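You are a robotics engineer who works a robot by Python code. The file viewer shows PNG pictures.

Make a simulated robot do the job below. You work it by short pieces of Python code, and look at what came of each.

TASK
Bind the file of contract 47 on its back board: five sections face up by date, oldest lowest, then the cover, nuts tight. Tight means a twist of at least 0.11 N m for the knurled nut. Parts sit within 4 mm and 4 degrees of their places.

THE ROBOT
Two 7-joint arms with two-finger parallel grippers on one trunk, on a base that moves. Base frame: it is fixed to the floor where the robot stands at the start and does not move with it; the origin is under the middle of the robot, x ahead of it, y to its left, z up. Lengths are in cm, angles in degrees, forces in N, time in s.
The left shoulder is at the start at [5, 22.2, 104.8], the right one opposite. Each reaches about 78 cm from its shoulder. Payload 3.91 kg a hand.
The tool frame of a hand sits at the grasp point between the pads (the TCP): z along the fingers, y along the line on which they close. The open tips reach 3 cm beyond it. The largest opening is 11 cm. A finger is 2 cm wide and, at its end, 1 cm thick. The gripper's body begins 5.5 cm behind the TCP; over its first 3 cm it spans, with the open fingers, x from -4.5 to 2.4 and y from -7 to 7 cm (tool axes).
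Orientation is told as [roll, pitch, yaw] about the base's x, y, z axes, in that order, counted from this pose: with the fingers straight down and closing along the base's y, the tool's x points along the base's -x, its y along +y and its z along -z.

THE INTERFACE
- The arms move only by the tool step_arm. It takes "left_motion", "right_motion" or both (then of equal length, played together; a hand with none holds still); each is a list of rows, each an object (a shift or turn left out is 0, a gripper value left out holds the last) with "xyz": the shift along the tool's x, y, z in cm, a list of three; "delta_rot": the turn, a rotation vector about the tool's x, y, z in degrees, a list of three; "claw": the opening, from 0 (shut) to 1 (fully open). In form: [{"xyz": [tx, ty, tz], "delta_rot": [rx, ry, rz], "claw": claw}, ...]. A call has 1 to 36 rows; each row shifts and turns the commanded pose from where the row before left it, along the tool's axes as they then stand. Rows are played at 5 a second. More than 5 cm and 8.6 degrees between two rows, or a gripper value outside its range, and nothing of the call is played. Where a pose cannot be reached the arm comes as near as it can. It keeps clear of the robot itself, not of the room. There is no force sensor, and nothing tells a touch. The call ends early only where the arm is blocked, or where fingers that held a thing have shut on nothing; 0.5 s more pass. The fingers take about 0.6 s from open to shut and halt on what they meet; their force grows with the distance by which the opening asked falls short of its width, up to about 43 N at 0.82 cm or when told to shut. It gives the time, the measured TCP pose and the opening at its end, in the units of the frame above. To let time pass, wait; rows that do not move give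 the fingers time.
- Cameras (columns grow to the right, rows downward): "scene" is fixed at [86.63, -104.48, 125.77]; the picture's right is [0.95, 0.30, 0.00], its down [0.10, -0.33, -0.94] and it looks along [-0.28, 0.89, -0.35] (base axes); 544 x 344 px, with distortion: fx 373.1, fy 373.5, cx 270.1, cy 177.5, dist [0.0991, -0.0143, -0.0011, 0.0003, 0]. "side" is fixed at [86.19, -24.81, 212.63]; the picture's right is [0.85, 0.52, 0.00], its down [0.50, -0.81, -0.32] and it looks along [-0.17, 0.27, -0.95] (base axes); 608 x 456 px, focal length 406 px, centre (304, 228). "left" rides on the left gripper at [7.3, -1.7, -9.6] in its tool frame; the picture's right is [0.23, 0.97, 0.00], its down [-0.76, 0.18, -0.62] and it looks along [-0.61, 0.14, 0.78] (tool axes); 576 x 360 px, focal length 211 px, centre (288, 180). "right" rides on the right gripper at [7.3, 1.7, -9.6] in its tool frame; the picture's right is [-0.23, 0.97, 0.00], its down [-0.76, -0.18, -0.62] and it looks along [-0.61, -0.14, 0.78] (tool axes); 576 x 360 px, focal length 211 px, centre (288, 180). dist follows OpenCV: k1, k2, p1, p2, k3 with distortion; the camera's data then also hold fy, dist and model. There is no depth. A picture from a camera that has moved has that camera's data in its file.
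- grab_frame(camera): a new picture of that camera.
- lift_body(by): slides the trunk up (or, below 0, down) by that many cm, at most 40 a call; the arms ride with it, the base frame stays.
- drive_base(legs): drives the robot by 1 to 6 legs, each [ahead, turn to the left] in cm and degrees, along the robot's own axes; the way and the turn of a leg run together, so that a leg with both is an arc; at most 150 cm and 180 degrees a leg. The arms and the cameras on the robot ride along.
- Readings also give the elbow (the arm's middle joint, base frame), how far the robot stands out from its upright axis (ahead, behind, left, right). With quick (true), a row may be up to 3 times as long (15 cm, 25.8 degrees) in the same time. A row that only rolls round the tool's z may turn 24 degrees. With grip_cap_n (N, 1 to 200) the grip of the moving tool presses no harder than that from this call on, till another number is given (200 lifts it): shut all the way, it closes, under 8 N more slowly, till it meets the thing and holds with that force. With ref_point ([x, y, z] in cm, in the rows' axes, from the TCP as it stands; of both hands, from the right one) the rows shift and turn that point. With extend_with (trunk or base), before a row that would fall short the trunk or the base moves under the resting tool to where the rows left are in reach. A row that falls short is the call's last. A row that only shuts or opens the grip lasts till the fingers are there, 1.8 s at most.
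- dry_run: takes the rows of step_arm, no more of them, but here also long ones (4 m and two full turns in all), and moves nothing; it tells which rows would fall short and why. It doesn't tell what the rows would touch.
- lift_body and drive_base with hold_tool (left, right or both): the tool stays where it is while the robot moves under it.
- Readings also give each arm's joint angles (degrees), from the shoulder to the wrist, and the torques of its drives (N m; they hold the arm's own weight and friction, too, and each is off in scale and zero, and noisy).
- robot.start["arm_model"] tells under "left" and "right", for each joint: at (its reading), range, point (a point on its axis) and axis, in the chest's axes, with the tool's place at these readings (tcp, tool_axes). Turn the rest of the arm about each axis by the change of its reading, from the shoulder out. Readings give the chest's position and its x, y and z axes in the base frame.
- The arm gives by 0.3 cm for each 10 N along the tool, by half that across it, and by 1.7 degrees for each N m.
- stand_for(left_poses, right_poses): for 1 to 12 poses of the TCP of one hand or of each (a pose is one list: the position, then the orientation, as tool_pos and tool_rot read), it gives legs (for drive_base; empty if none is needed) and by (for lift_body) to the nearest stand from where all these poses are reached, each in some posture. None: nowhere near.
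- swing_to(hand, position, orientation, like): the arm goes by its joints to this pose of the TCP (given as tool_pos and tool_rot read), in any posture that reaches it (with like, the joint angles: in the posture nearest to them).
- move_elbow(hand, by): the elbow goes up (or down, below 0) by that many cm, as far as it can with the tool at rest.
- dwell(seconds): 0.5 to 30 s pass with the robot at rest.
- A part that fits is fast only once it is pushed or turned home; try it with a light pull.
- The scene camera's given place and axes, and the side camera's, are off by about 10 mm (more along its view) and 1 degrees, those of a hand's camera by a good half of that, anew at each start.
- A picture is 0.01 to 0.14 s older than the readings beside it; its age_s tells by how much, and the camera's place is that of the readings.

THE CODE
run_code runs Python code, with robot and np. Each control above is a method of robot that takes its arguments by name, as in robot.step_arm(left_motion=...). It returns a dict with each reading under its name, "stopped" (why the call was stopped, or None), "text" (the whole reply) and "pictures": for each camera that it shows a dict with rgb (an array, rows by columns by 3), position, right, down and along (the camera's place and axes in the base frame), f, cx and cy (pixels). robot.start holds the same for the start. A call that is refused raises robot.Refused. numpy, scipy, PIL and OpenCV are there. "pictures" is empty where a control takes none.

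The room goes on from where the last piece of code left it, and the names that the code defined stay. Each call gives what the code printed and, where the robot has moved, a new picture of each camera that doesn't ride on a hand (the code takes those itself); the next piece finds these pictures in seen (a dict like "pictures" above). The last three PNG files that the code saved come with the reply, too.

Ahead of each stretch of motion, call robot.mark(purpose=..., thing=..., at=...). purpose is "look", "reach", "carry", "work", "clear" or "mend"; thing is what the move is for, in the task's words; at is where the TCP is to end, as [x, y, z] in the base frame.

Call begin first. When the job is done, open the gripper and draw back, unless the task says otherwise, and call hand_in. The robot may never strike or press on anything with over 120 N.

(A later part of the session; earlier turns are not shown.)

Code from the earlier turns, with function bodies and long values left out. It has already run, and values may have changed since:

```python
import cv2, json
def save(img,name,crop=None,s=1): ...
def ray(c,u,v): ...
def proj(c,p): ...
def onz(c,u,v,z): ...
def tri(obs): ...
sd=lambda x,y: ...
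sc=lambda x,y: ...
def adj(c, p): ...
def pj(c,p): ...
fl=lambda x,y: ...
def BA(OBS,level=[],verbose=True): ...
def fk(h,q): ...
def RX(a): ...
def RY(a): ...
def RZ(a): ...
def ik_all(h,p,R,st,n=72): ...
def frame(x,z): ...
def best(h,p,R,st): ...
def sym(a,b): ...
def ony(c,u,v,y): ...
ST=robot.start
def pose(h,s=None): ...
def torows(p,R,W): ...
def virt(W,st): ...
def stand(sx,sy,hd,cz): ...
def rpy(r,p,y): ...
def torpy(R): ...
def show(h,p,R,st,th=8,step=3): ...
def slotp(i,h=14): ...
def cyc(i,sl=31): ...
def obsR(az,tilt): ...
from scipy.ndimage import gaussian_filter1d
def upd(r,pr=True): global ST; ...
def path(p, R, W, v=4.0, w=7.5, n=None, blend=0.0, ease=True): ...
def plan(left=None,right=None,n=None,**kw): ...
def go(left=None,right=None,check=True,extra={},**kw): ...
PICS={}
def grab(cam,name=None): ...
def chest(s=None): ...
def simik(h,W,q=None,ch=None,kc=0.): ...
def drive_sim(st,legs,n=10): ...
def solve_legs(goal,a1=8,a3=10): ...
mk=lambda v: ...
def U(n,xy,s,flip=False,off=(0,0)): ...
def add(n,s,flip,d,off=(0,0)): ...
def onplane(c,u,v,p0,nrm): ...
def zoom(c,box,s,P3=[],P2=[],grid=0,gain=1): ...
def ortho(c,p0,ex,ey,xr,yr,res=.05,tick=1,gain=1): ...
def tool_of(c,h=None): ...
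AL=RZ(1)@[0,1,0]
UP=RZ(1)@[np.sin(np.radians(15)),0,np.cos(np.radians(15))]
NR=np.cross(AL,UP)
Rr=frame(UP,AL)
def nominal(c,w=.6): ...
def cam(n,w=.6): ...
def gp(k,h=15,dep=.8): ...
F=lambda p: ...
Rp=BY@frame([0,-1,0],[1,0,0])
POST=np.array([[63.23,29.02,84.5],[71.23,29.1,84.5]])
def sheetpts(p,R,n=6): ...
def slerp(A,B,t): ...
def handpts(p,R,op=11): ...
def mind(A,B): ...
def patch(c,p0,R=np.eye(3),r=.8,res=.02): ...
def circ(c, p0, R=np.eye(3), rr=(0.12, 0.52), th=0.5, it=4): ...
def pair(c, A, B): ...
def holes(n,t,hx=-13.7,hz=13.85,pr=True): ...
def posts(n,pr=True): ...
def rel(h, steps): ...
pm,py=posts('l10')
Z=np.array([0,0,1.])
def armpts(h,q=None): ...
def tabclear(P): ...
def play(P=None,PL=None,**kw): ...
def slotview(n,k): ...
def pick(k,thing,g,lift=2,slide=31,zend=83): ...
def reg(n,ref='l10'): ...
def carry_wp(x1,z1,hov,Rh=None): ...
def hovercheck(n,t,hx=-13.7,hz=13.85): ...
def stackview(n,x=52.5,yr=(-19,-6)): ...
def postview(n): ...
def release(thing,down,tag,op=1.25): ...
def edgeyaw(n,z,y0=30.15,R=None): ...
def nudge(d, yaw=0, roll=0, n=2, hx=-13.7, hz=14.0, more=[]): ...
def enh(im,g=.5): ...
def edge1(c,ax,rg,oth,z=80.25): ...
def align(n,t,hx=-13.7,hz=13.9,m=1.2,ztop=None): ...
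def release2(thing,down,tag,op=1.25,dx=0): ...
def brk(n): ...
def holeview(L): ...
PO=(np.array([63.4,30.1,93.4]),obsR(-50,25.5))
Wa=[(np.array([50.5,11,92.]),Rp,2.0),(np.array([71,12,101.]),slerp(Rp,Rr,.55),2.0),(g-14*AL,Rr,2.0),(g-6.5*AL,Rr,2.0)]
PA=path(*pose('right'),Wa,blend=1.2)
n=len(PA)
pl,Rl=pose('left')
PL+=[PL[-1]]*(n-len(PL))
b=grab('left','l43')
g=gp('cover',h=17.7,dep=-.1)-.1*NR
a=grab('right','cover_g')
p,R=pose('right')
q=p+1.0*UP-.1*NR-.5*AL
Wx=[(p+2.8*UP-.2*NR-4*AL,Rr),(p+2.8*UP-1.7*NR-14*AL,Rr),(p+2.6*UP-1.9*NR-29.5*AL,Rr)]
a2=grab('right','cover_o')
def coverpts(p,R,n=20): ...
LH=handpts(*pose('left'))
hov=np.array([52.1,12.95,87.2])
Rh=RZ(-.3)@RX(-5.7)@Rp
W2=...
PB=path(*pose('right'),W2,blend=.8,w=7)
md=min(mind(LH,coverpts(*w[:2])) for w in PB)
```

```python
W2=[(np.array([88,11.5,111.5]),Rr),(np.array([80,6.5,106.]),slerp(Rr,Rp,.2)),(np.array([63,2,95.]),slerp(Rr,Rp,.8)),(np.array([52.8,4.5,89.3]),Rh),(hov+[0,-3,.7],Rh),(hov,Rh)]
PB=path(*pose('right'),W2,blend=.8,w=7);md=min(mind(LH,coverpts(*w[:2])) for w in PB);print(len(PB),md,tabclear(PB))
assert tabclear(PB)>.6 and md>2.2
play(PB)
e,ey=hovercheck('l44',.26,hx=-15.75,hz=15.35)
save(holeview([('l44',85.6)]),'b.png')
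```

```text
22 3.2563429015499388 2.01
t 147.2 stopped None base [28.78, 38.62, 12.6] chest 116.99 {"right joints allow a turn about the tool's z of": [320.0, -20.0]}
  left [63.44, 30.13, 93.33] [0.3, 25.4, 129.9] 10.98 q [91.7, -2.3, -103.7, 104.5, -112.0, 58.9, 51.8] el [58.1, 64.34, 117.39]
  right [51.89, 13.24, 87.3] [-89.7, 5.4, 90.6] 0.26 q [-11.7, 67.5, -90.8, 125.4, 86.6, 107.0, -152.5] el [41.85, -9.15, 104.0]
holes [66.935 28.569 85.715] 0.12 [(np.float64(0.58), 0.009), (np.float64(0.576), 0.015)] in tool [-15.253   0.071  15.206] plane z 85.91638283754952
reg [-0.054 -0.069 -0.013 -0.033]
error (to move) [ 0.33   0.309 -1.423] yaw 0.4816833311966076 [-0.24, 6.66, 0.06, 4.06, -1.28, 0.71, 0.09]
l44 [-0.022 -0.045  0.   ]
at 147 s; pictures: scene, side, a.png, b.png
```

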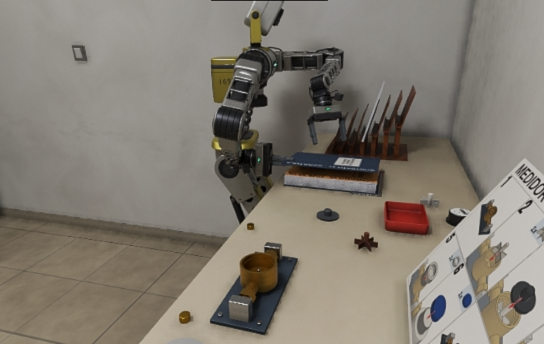

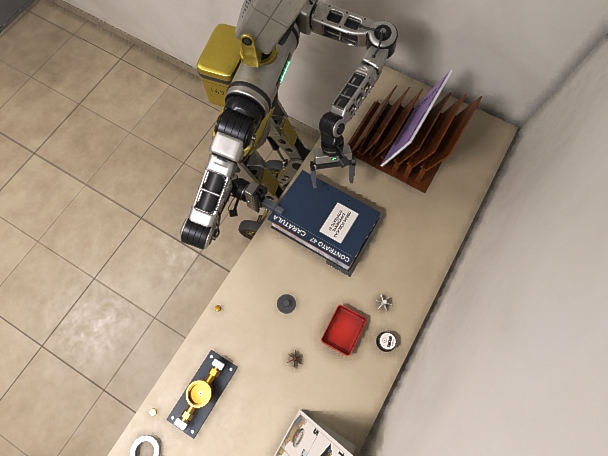

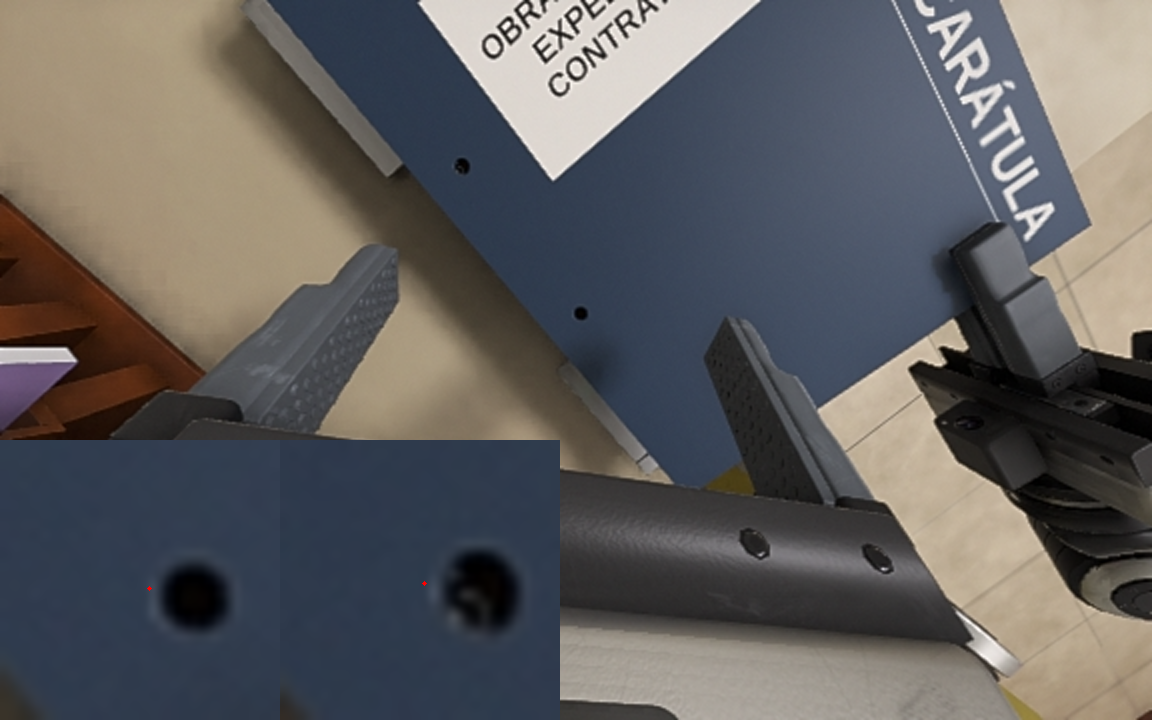

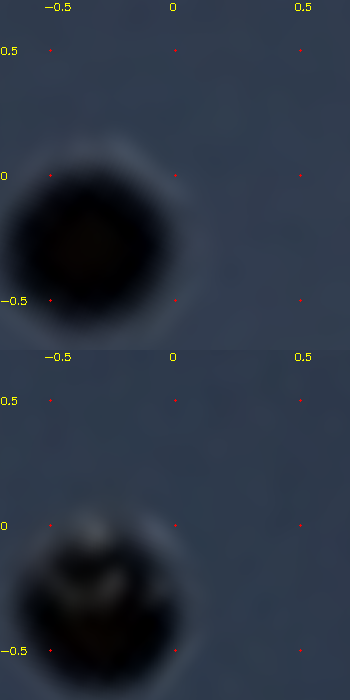

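```python
def brk(n):
    c=cam(n,1);v=[edge1(c,1,(31.1,31.7),(55,60)),edge1(c,1,(31.1,31.7),(75,80)),edge1(c,0,(60.0,61.0),(31.05,31.25)),edge1(c,0,(74.0,75.0),(31.05,31.25))]
    return np.array([(v[2]+v[3])/2-67.483,(v[0]+v[1])/2-31.406,0])
def calign(n):
    grab('left',n);hm,hy=holes(n,.26,-15.27,15.2);o=brk(n);e=pm+o+[.105,-.045,0]-hm;e[2]=0;print('brk',o,'move',e,'yaw',py-.1-hy,ST['right_joint torques']);return e,py-.1-hy,hm[2]
print(brk('l43'),brk('l44'))
nudge([.436,.28,-.45],yaw=.35,n=2,hx=-15.27,hz=15.2)
e,yw,zt=calign('l45');save(enh(holeview([('l45',zt),('l45',84.7)]),.6),'a.png')
```

```text
[-0.009 -0.064  0.   ] [-0.009 -0.055  0.   ]
t 148.0 stopped None base [28.78, 38.62, 12.6] chest 117.0 {"right joints allow a turn about the tool's z of": [320.0, -20.0]}
  left [63.45, 30.13, 93.34] [0.3, 25.4, 129.9] 10.98 q [91.7, -2.3, -103.7, 104.5, -112.0, 58.9, 51.8] el [58.1, 64.34, 117.39]
  right [52.5, 13.23, 86.86] [-89.7, 5.4, 90.6] 0.26 q [-10.9, 67.0, -90.2, 124.6, 87.7, 106.0, -152.1] el [42.05, -8.67, 103.94]
holes [67.547 28.729 85.331] 0.4 [(np.float64(0.578), 0.031), (np.float64(0.572), 0.026)] in tool [-15.417  -0.001  15.209] plane z 85.46047716216111
brk [-0.023 -0.066  0.   ] move [-0.177  0.1    0.   ] yaw 0.10037698078206458 [0.14, 5.83, 0.31, 3.75, -1.16, 0.78, 0.07]
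l45 [-0.023 -0.066  0.   ]
l45 [-0.023 -0.066  0.   ]
at 148 s; pictures: scene, side, a.png
```

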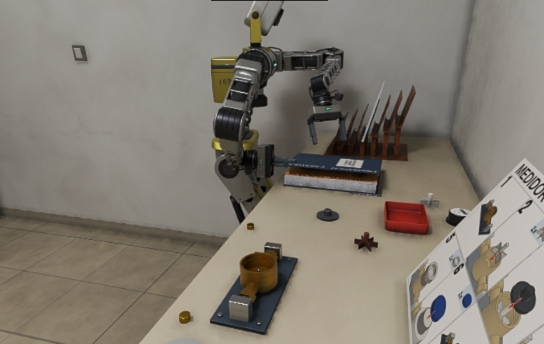

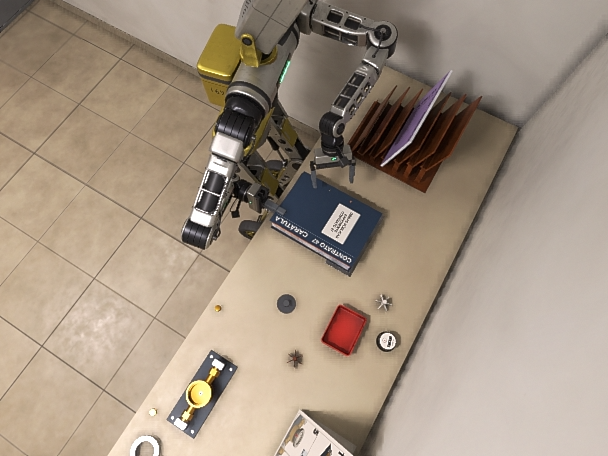

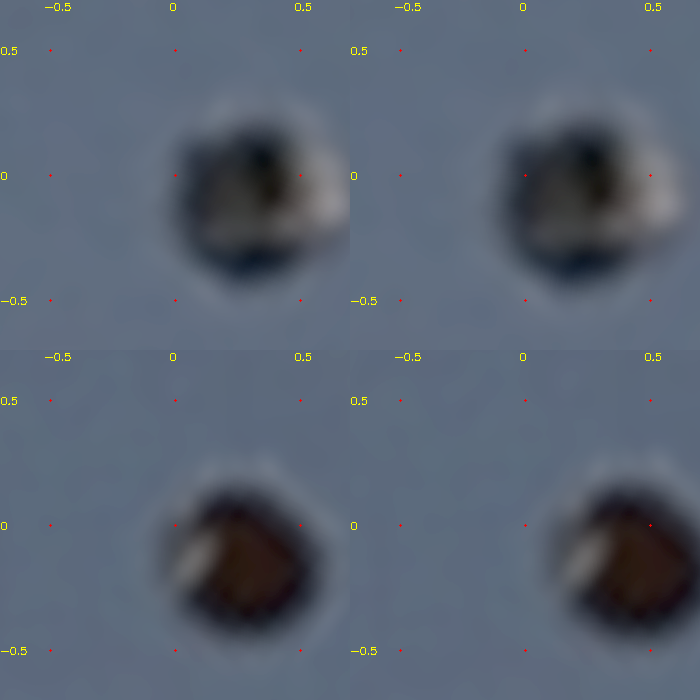

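```python
nudge(e*.95,yaw=0,n=1,hx=-15.3,hz=15.2,more=[[0,0,-.1],[0,0,-.3],[0,0,-.55],[0,0,-.8]])
e,yw,zt=calign('l46');save(enh(holeview([('l46',84.5)]),.6),'a.png');grab('right','r46');save(stackview('r46',52.5,(-17,-6)),'b.png')
def cedge(n,z): 
    c=cam(n,1);E=[edge1(c,1,(29.7,30.8),xr,z) for xr in((61,64),(70.5,73.5))];print(n,'edge',np.mean(E)-brk(n)[1],np.degrees((E[1]-E[0])/9.5))
cedge('l44',85.53);cedge('l45',85.1);cedge('l46',84.3)
```

```text
t 149.4 stopped None base [28.78, 38.62, 12.6] chest 117.19 {"right joints allow a turn about the tool's z of": [320.0, -20.0]}
  left [63.45, 30.14, 93.32] [0.3, 25.3, 130.0] 10.98 q [91.5, -2.3, -103.9, 104.5, -112.2, 58.8, 51.8] el [58.28, 64.43, 117.82]
  right [52.23, 13.39, 86.09] [-89.7, 5.4, 90.6] 0.26 q [-14.0, 65.4, -86.7, 122.4, 87.2, 104.8, -151.4] el [41.12, -8.74, 103.39]
holes [67.27  28.941 84.614] 0.84 [(np.float64(0.586), 0.046), (np.float64(0.544), 0.034)] in tool [-15.463  -0.059  15.202] plane z 84.68570162611914
brk [ 0.014 -0.033  0.   ] move [ 0.138 -0.079  0.   ] yaw -0.3365116707413648 [0.2, 5.61, 0.2, 3.73, -1.16, 0.78, 0.06]
l46 [ 0.014 -0.033  0.   ]
l44 edge 30.325242893444216 5.1557210816536685
l45 edge 30.051112307544187 -0.14818917324942962
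l46 edge 30.18726610762355 -0.17721364107762602
at 149 s; pictures: scene, side, a.png, b.png
```

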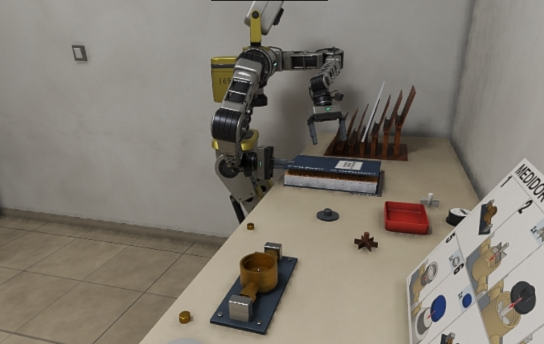

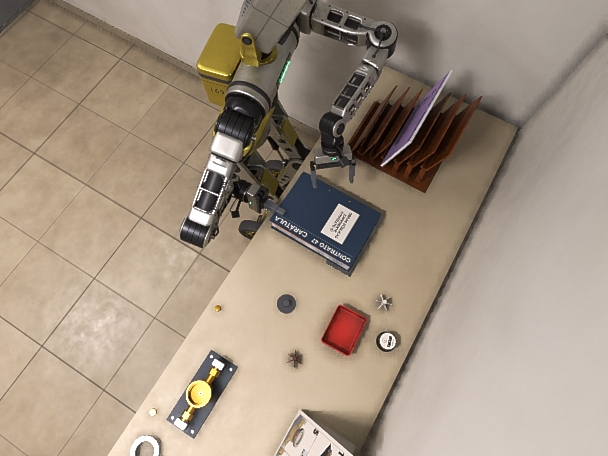

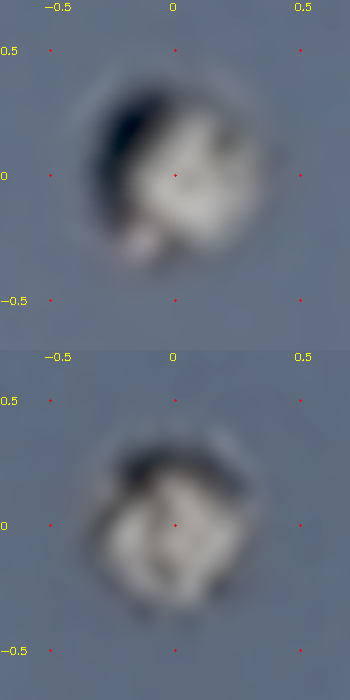

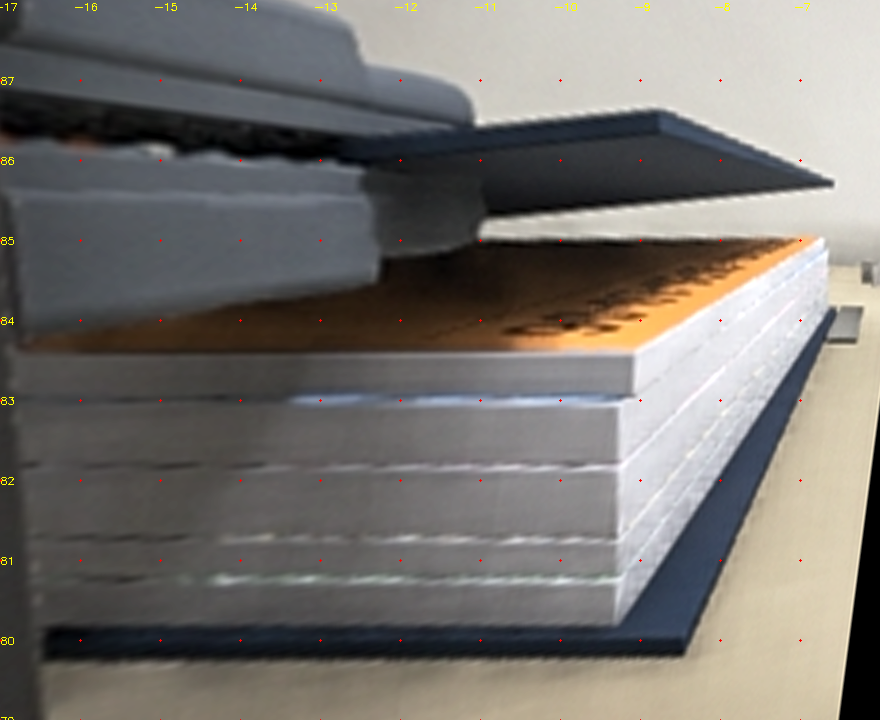

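```python
nudge([.1,-.05,0],yaw=0,n=1,hx=-15.3,hz=15.2,more=[[0,0,-.15],[0,0,-.35],[0,0,-.58]])
e,yw,zt=calign('l47');save(enh(holeview([('l46',84.5),('l47',84.1)]),.6),'a.png');grab('right','r47');save(stackview('r47',52.5,(-17,-6)),'b.png');cedge('l47',83.8)
```

```text
t 150.5 stopped None base [28.78, 38.62, 12.6] chest 117.19 {"right joints allow a turn about the tool's z of": [320.0, -20.0]}
  left [63.44, 30.13, 93.34] [0.3, 25.4, 129.9] 10.98 q [91.5, -2.3, -103.9, 104.5, -112.2, 58.8, 51.8] el [58.28, 64.43, 117.82]
  right [52.27, 13.27, 85.39] [-90.0, 5.2, 90.6] 0.26 q [-13.8, 64.6, -86.5, 120.7, 87.3, 104.7, -150.4] el [41.15, -8.63, 102.92]
holes [67.394 28.928 83.988] 0.25 [(np.float64(0.607), 0.052), (np.float64(0.604), 0.046)] in tool [-15.562  -0.009  15.287] plane z 84.11009443014143
brk [-0.016 -0.065  0.   ] move [-0.017 -0.098  0.   ] yaw 0.25019613111293243 [-0.15, 5.63, 0.11, 3.46, -0.99, 0.7, -0.01]
l46 [ 0.014 -0.033  0.   ]
l47 [-0.016 -0.065  0.   ]
l47 edge 30.175929125342908 -0.17455237850089628
at 151 s; pictures: scene, side, a.png, b.png
```

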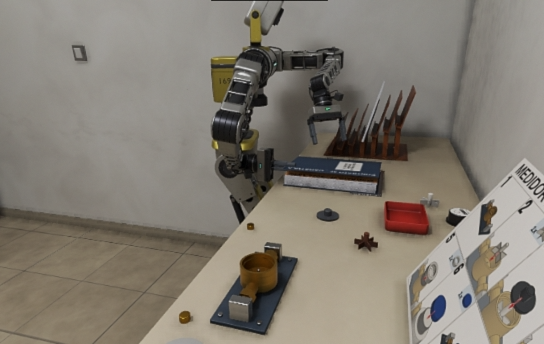

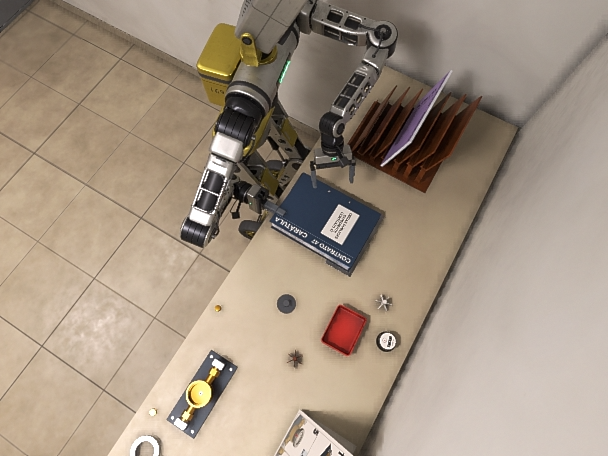

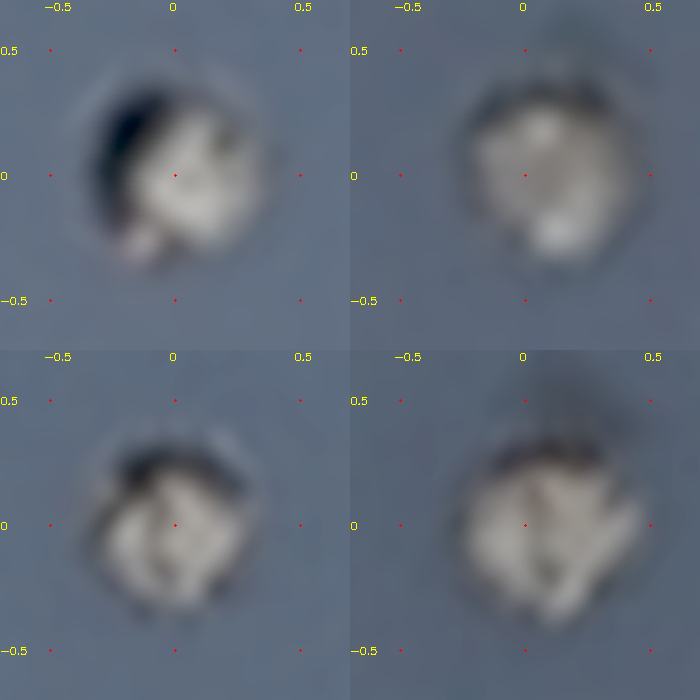

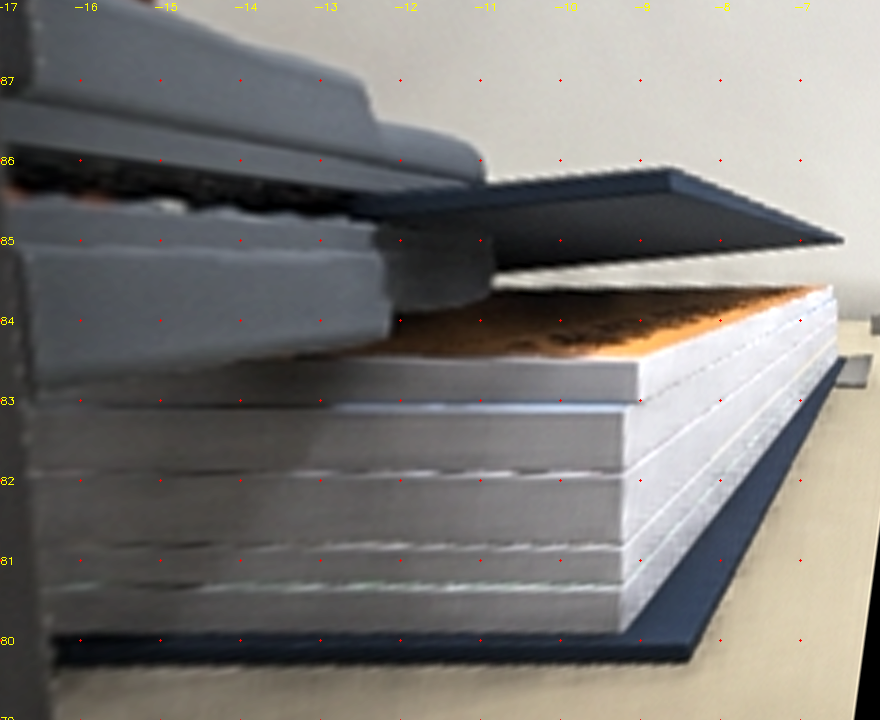

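```python
p,R=pose('right')
robot.mark(purpose='clear',thing='cover',at=F(p+[-4.2,0,0]))
upd(robot.step_arm(right_motion=rel('right',[([0,-.08,-.03],),([0,-.08,0],.95),([-.5,-.1,0],),([-1.4,-.1,0],),([-2.4,-.1,0],),([-3.4,-.1,0],),([-4.2,-.1,-.1],)])));print(ST['right_joint torques'])
b=grab('left','l48');a=grab('right','r48')
save(b['rgb'],'a.png',None,2);save(stackview('r48',52.3,(-17,-6)),'b.png');save(enh(holeview([('l48',83.85),('l48',84.7)]),.7),'c.png');cedge('l48',83.8)
```

```text
t 152.4 stopped None base [28.78, 38.62, 12.6] chest 117.15 {"right joints allow a turn about the tool's z of": [320.0, -20.0]}
  left [63.46, 30.14, 93.34] [0.3, 25.4, 129.9] 10.98 q [91.5, -2.3, -103.8, 104.5, -112.1, 58.8, 51.8] el [58.38, 64.73, 117.06]
  right [48.21, 13.39, 85.45] [-89.9, 5.2, 90.6] 0.92 q [-25.1, 61.7, -81.2, 118.6, 80.2, 106.2, -150.7] el [37.68, -8.3, 102.56]
[-1.9, 5.11, -1.07, 3.23, -0.83, 0.6, -0.08]
l48 [-0.006 -0.07   0.   ]
l48 [-0.006 -0.07   0.   ]
l48 edge 30.16358759772147 -1.2866451479089986
at 152 s; pictures: scene, side, a.png, b.png, c.png
```

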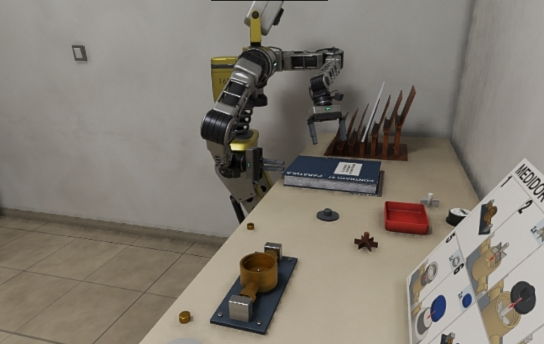

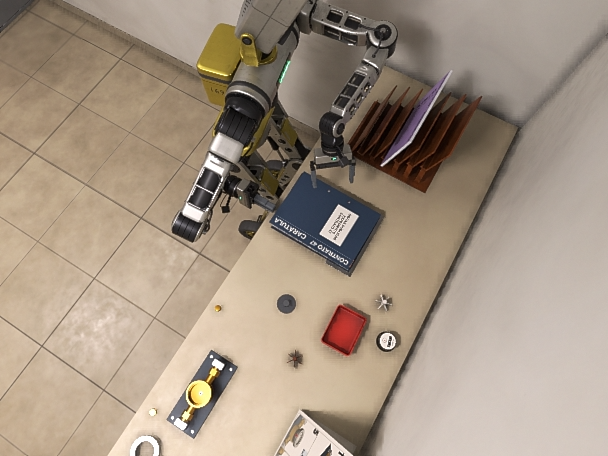

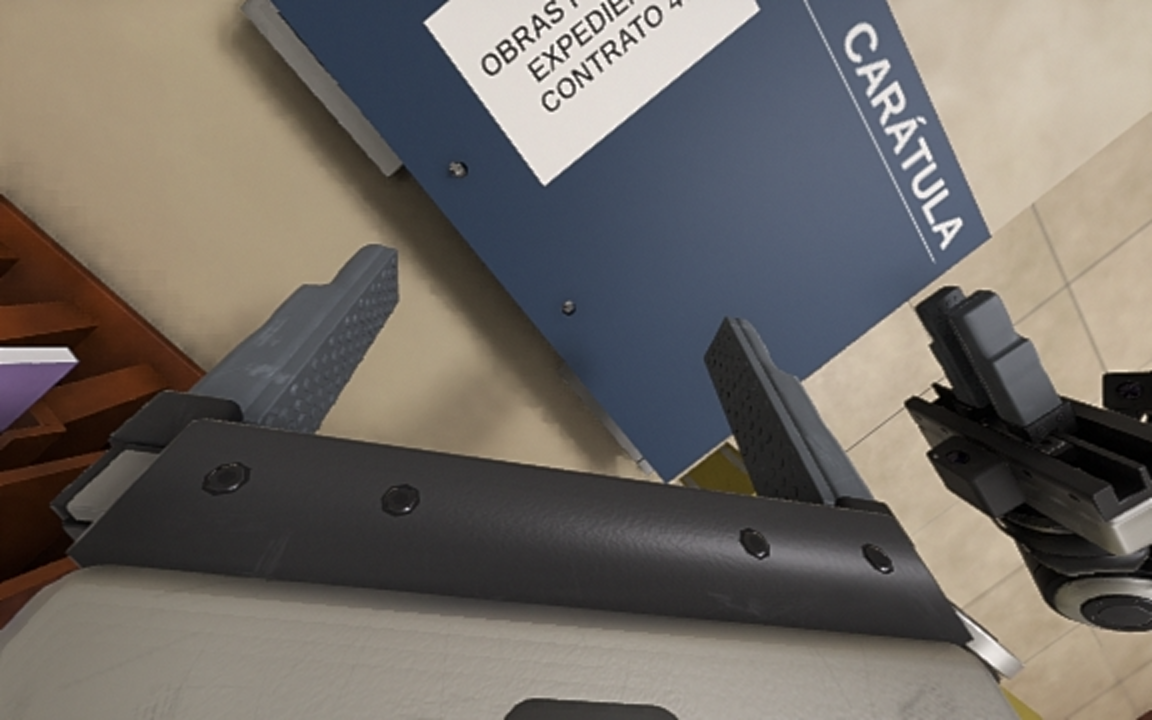

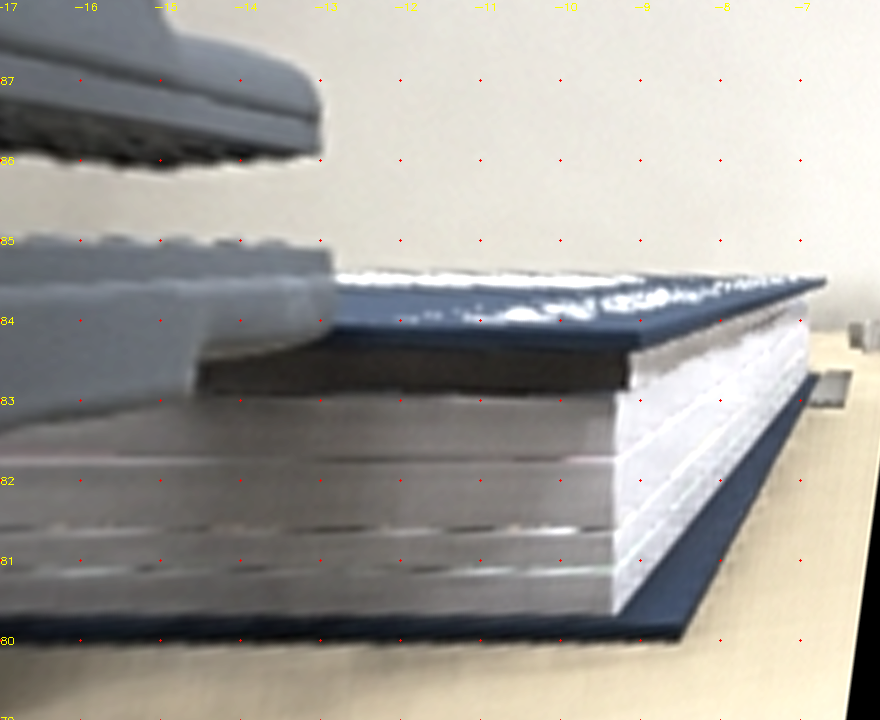

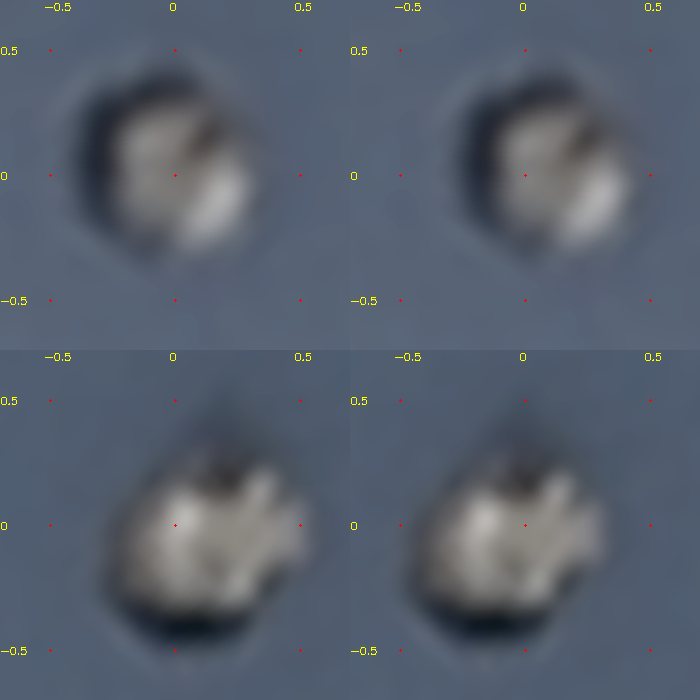

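```python
pl,Rl=pose('left');Rn=rpy(-.5,25.5,129.8);tp=Rn@[-1,-6,3];print(tp,Rn@[-1,6,3])
q=np.array([67.3,29.3,84.9])-tp
PL=path(pl,Rl,[(q,Rn)],v=2.2)+[(q-z*Z,Rn) for z in(.4,.75,1.02)]
robot.mark(purpose='mend',thing='cover',at=F(PL[-1][0]))
play(None,PL);print(ST['left_joint torques'],PL[-1][0]);grab('left','l49')
def lturn(d,yaw,n=3):
    p,R=pose('left');m=np.array([67.4,28.9,84]);return upd(robot.step_arm(left_motion=torows(p,R,[(m+RZ(yaw*t)@(p-m)+np.array(d)*t,RZ(yaw*t)@R) for t in np.arange(1,n+1)/n])))
lturn([.17,-.03,0],1.3,4);print(ST['left_joint torques'])
grab('right','r50');b=grab('left','l50')
save(np.vstack([stackview(n,52.3,(-15,-6))[200:480] for n in('r48','r50')]),'a.png');save(b['rgb'],'b.png',None,2)
save(np.vstack([np.hstack([enh(ortho(cam(n,1),[q[0]+.15,q[1]-.15,84.1],[1,0,0],[0,1,0],(-.7,.7),(-.7,.7),.003,.2),.7) for q in POST]) for n in('l49','l50')]),'c.png')
```

```text
[ 4.864  3.576 -3.091] [-4.326 -4.14  -3.185]
t 154.5 stopped None base [28.78, 38.63, 12.6] chest 116.93 {"left joints allow a turn about the tool's z of": [240.0, -160.0]}
  left [62.63, 25.8, 87.36] [-0.6, 26.0, 130.0] 11.02 q [84.7, -12.4, -110.0, 94.9, -120.2, 56.0, 57.2] el [58.43, 59.48, 113.47]
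  right [48.12, 13.15, 85.34] [-90.0, 5.2, 90.6] 0.92 q [-25.2, 61.9, -81.3, 118.9, 80.1, 106.3, -150.9] el [37.64, -8.65, 102.75]
[7.95, -0.41, 3.38, 0.14, -0.05, -0.33, -0.03] [62.436 25.724 86.971]
t 155.7 stopped None base [28.78, 38.62, 12.6] chest 116.91 {"left joints allow a turn about the tool's z of": [240.0, -150.0]}
  left [62.61, 25.83, 87.24] [-0.7, 25.8, 131.0] 10.97 q [84.6, -12.8, -110.0, 94.7, -120.5, 56.6, 58.3] el [58.17, 58.98, 113.83]
  right [48.12, 13.14, 85.34] [-90.0, 5.2, 90.6] 0.92 q [-25.2, 61.9, -81.3, 118.9, 80.1, 106.3, -150.9] el [37.64, -8.65, 102.75]
[10.19, -1.22, 4.75, -1.09, -0.19, -0.24, -0.03]
at 156 s; pictures: scene, side, a.png, b.png, c.png
```

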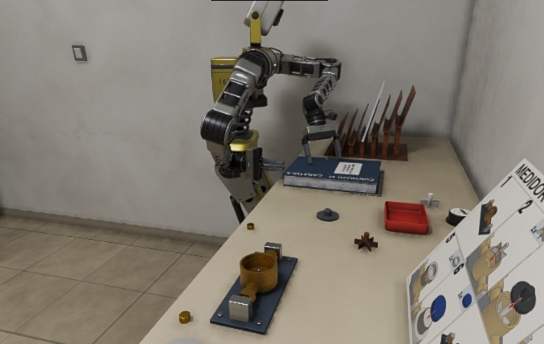

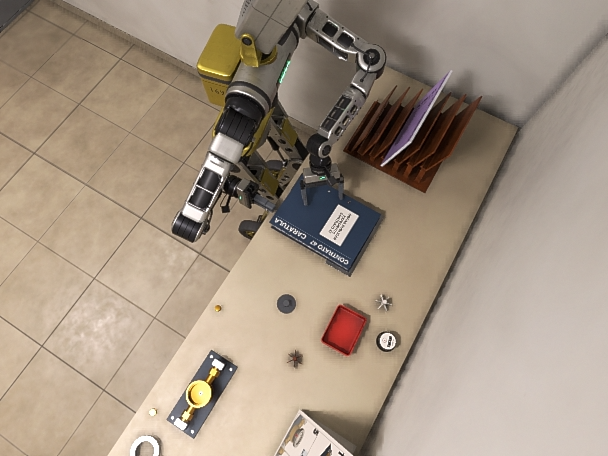

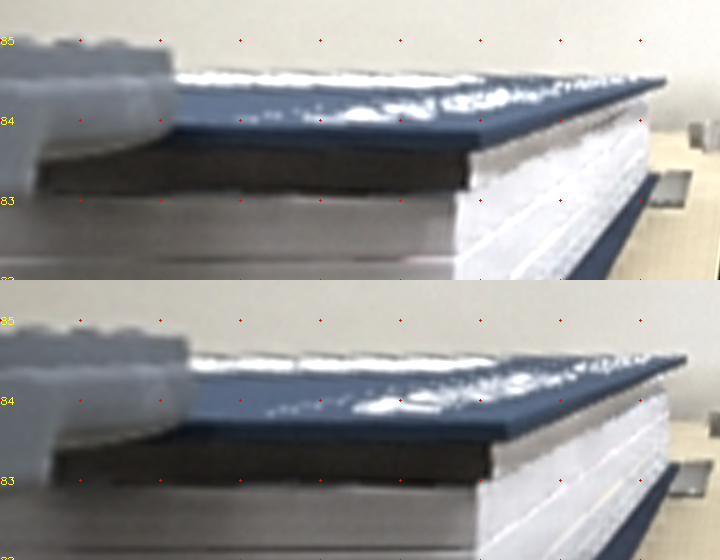

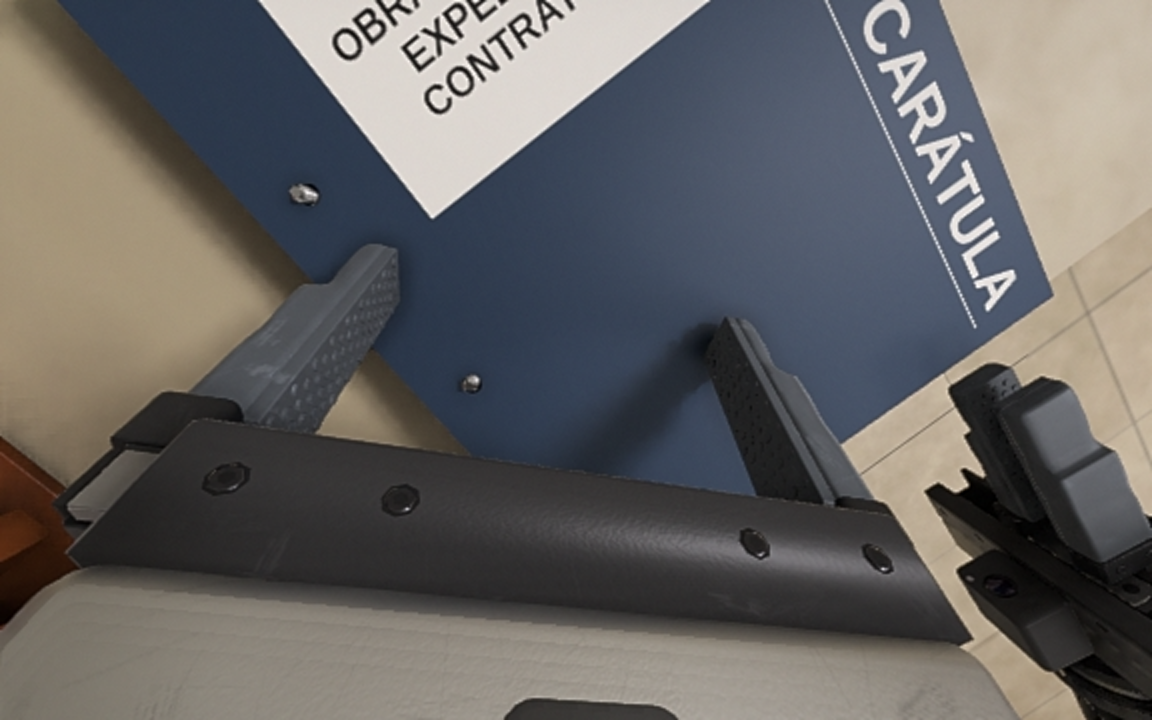

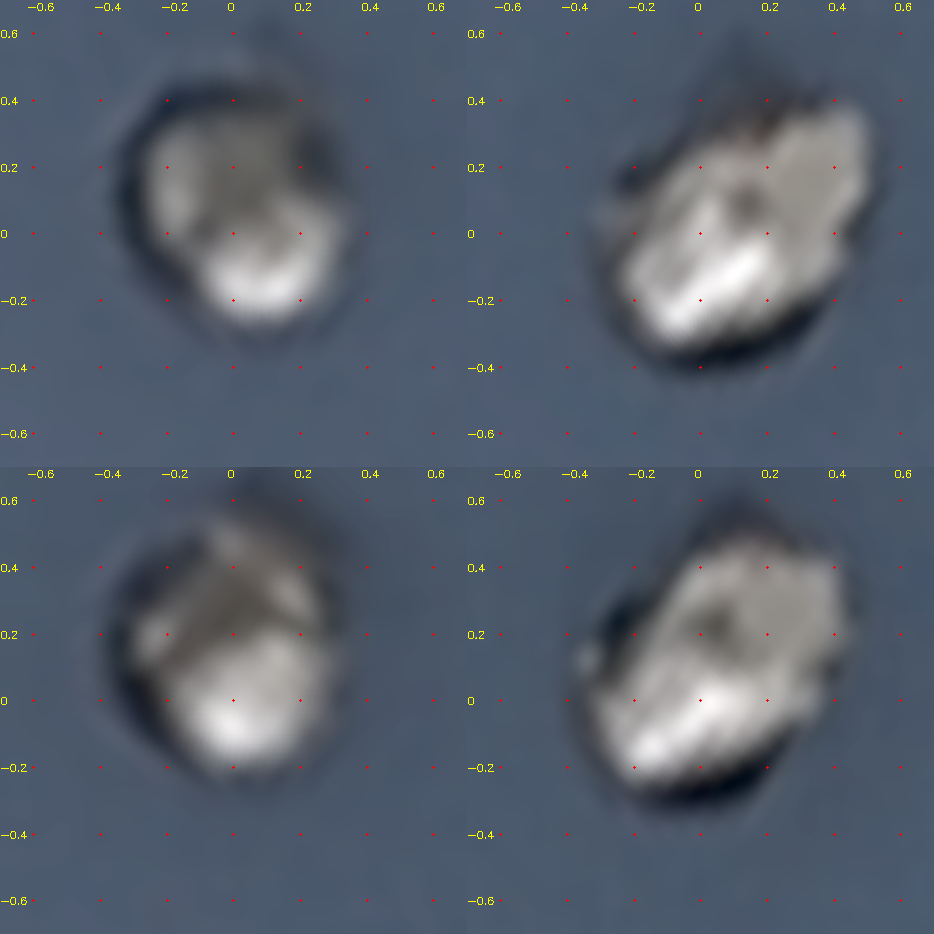

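```python
lturn([.12,-.2,.05],0,3);print(ST['left_joint torques'])
grab('right','r51');b=grab('left','l51')
def closeview(L,z=84.1): return np.vstack([np.hstack([enh(ortho(cam(n,1),[q[0]+.15,q[1]-.15,z],[1,0,0],[0,1,0],(-.7,.7),(-.7,.7),.003,.2),.7) for q in POST]) for n in L])
save(np.vstack([stackview(n,52.3,(-15,-6))[200:480] for n in('r50','r51')]),'a.png');save(closeview(('l50','l51')),'c.png')
for n in('l49','l50','l51'):
    c=cam(n,1);E=[edge1(c,1,(29.6,30.6),xr,84.1) for xr in((62,64),(71,73),(74,76))];print(n,E,np.degrees((E[2]-E[0])/12))
```

```text
t 156.7 stopped None base [28.78, 38.62, 12.6] chest 116.91 {"left joints allow a turn about the tool's z of": [240.0, -150.0]}
  left [62.71, 25.4, 87.29] [-0.7, 25.7, 131.1] 10.97 q [84.5, -13.4, -109.9, 93.7, -120.1, 56.6, 57.8] el [58.58, 58.91, 113.65]
  right [48.11, 13.15, 85.36] [-90.0, 5.2, 90.6] 0.92 q [-25.2, 61.9, -81.3, 119.0, 80.1, 106.3, -150.9] el [37.64, -8.65, 102.75]
[9.71, -0.35, 5.29, -0.11, -0.33, -0.46, -0.13]
l49 [np.float64(30.279659015936854), np.float64(30.06614174167452), np.float64(29.993219827625587)] -1.3676463814490503
l50 [np.float64(30.291001475938533), np.float64(30.146478520963285), np.float64(30.094488871533144)] -0.9382785711293911
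l51 [np.float64(30.040206122519706), np.float64(29.9955180378704), np.float64(29.976868626957927)] -0.30241426505154295
at 157 s; pictures: scene, side, a.png, c.png
```

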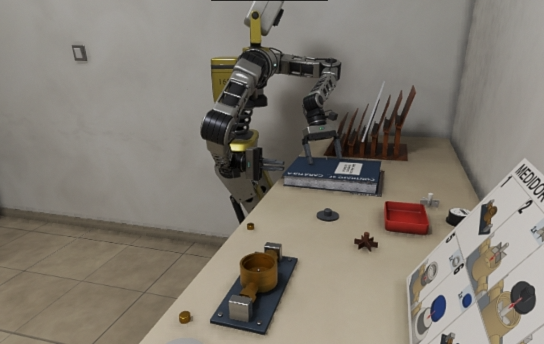

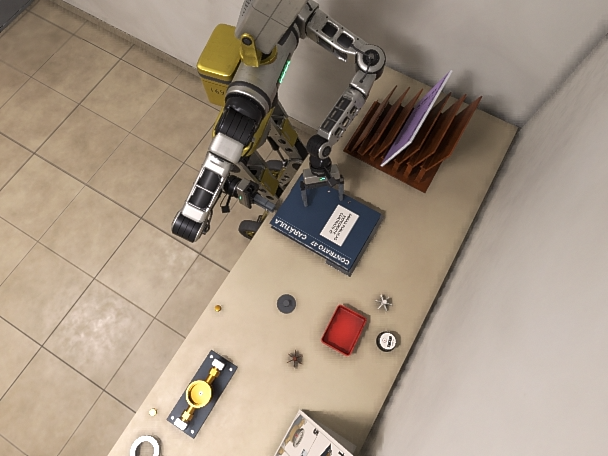

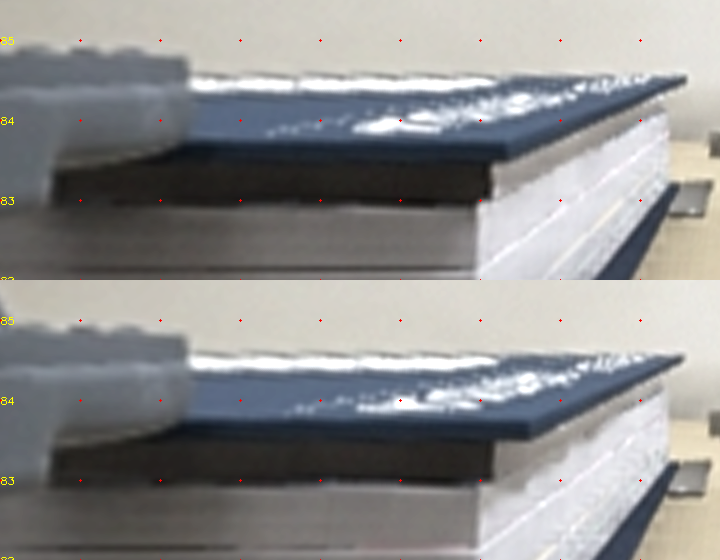

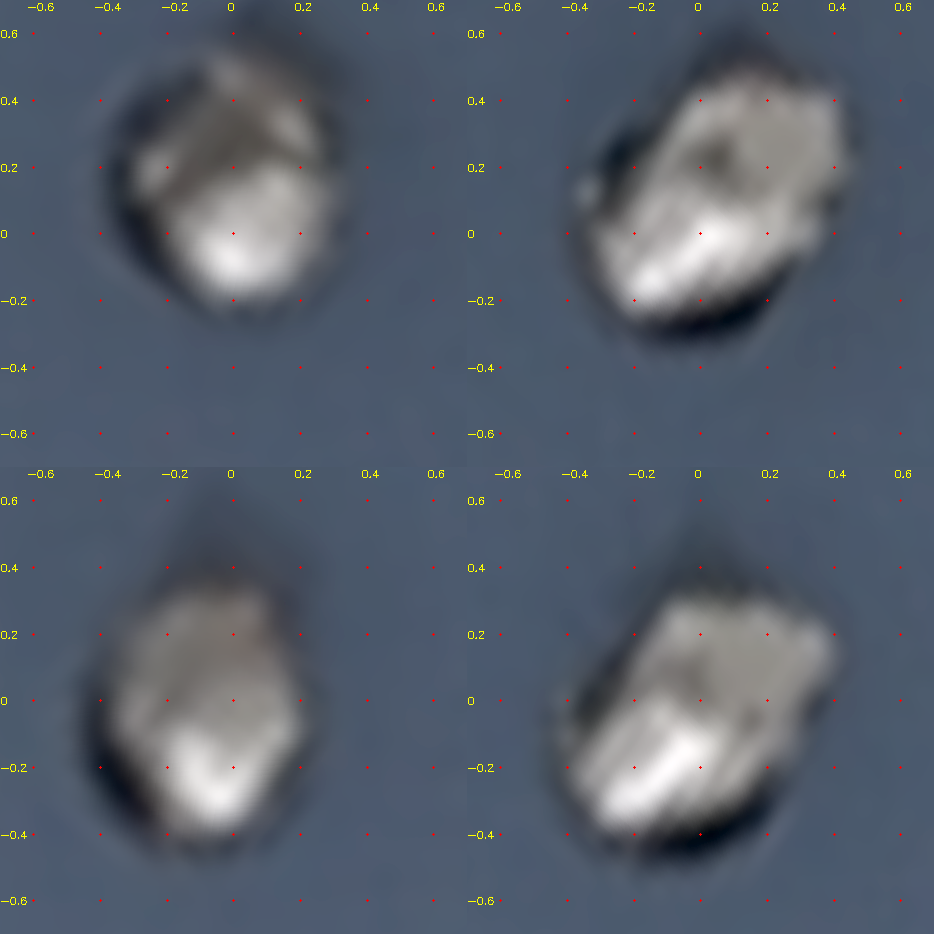

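```python
save(np.vstack([enh(ortho(cam(n,1),[52.3,0,0],[0,-1,0],[0,0,1],(-16,-6),(82,85),.008),.55) for n in('r48','r50','r51')]),'a.png')
def zline(n,x,zr,ys):
    c=cam(n,1);o=[]
    for y in ys:
        I=ortho(c,[x,0,0],[0,1,0],[0,0,1],(y-.25,y+.25),zr,.005,0).astype(float).mean(1)[::-1]
        g_=np.linalg.norm(gaussian_filter1d(I,4,axis=0,order=1),axis=1);o.append(zr[0]+.005*g_.argmax())
    return np.round(o,3),round(np.degrees(np.polyfit(ys,o,1)[0]),2)
ys=np.arange(9.6,12.6,.5)
for n,dz in(('r48',.12),('r50',0),('r51',0)):
    print(n,zline(n,52.1,(83.35+dz,83.68+dz),ys),zline(n,52.3,(80.1+dz,80.45+dz),ys),zline(n,52.1,(79.65+dz,80.05+dz),ys))
for n in('l48','l49','l50','l51'):
    c=cam(n,1);u=np.array([[545/2,185/2]] if n=='l48' else [pj(c,Lc)],np.float32)
    u=cv2.cornerSubPix(cv2.cvtColor(c['rgb'],cv2.COLOR_RGB2GRAY),u,(7,7),(1,1),(3,50,.001))[0];Lc=onz(c,*u,84.1);print(n,u,Lc);PICS[n]['lab']=u
print(tri([(cam(n,1),*PICS[n]['lab']) for n in('l48','l49')]))
s1=dict(seen['scene']);s1['cam']='scene';save(zoom(s1,(275,145,390,200),10),'b.png')
```

```text
r48 (array([83.66, 83.68, 83.7 , 83.68, 83.71, 83.73]), np.float64(1.38)) (array([80.325, 80.32 , 80.33 , 80.32 , 80.31 , 80.32 ]), np.float64(-0.21)) (array([80.015, 80.015, 80.015, 80.015, 80.01 , 80.005]), np.float64(-0.21))
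r50 (array([83.52 , 83.52 , 83.535, 83.515, 83.535, 83.66 ]), np.float64(2.37)) (array([80.195, 80.19 , 80.19 , 80.19 , 80.185, 80.185]), np.float64(-0.21)) (array([79.885, 79.885, 79.88 , 79.875, 79.88 , 79.88 ]), np.float64(-0.15))
r51 (array([83.55 , 83.545, 83.485, 83.645, 83.48 , 83.5  ]), np.float64(-0.93)) (array([80.19 , 80.19 , 80.2  , 80.185, 80.18 , 80.195]), np.float64(-0.07)) (array([79.88 , 79.88 , 79.88 , 79.88 , 79.875, 79.87 ]), np.float64(-0.21))
l48 [271.634  92.739] [68.419 26.197 84.1  ]
l49 [215.236 109.706] [68.538 26.277 84.1  ]
l50 [215.643 109.329] [68.481 26.373 84.1  ]
l51 [214.639 113.095] [68.444 26.174 84.1  ]
(array([68.407, 26.236, 84.553]), [0.04, 0.04])
at 157 s; pictures: a.png, b.png
```

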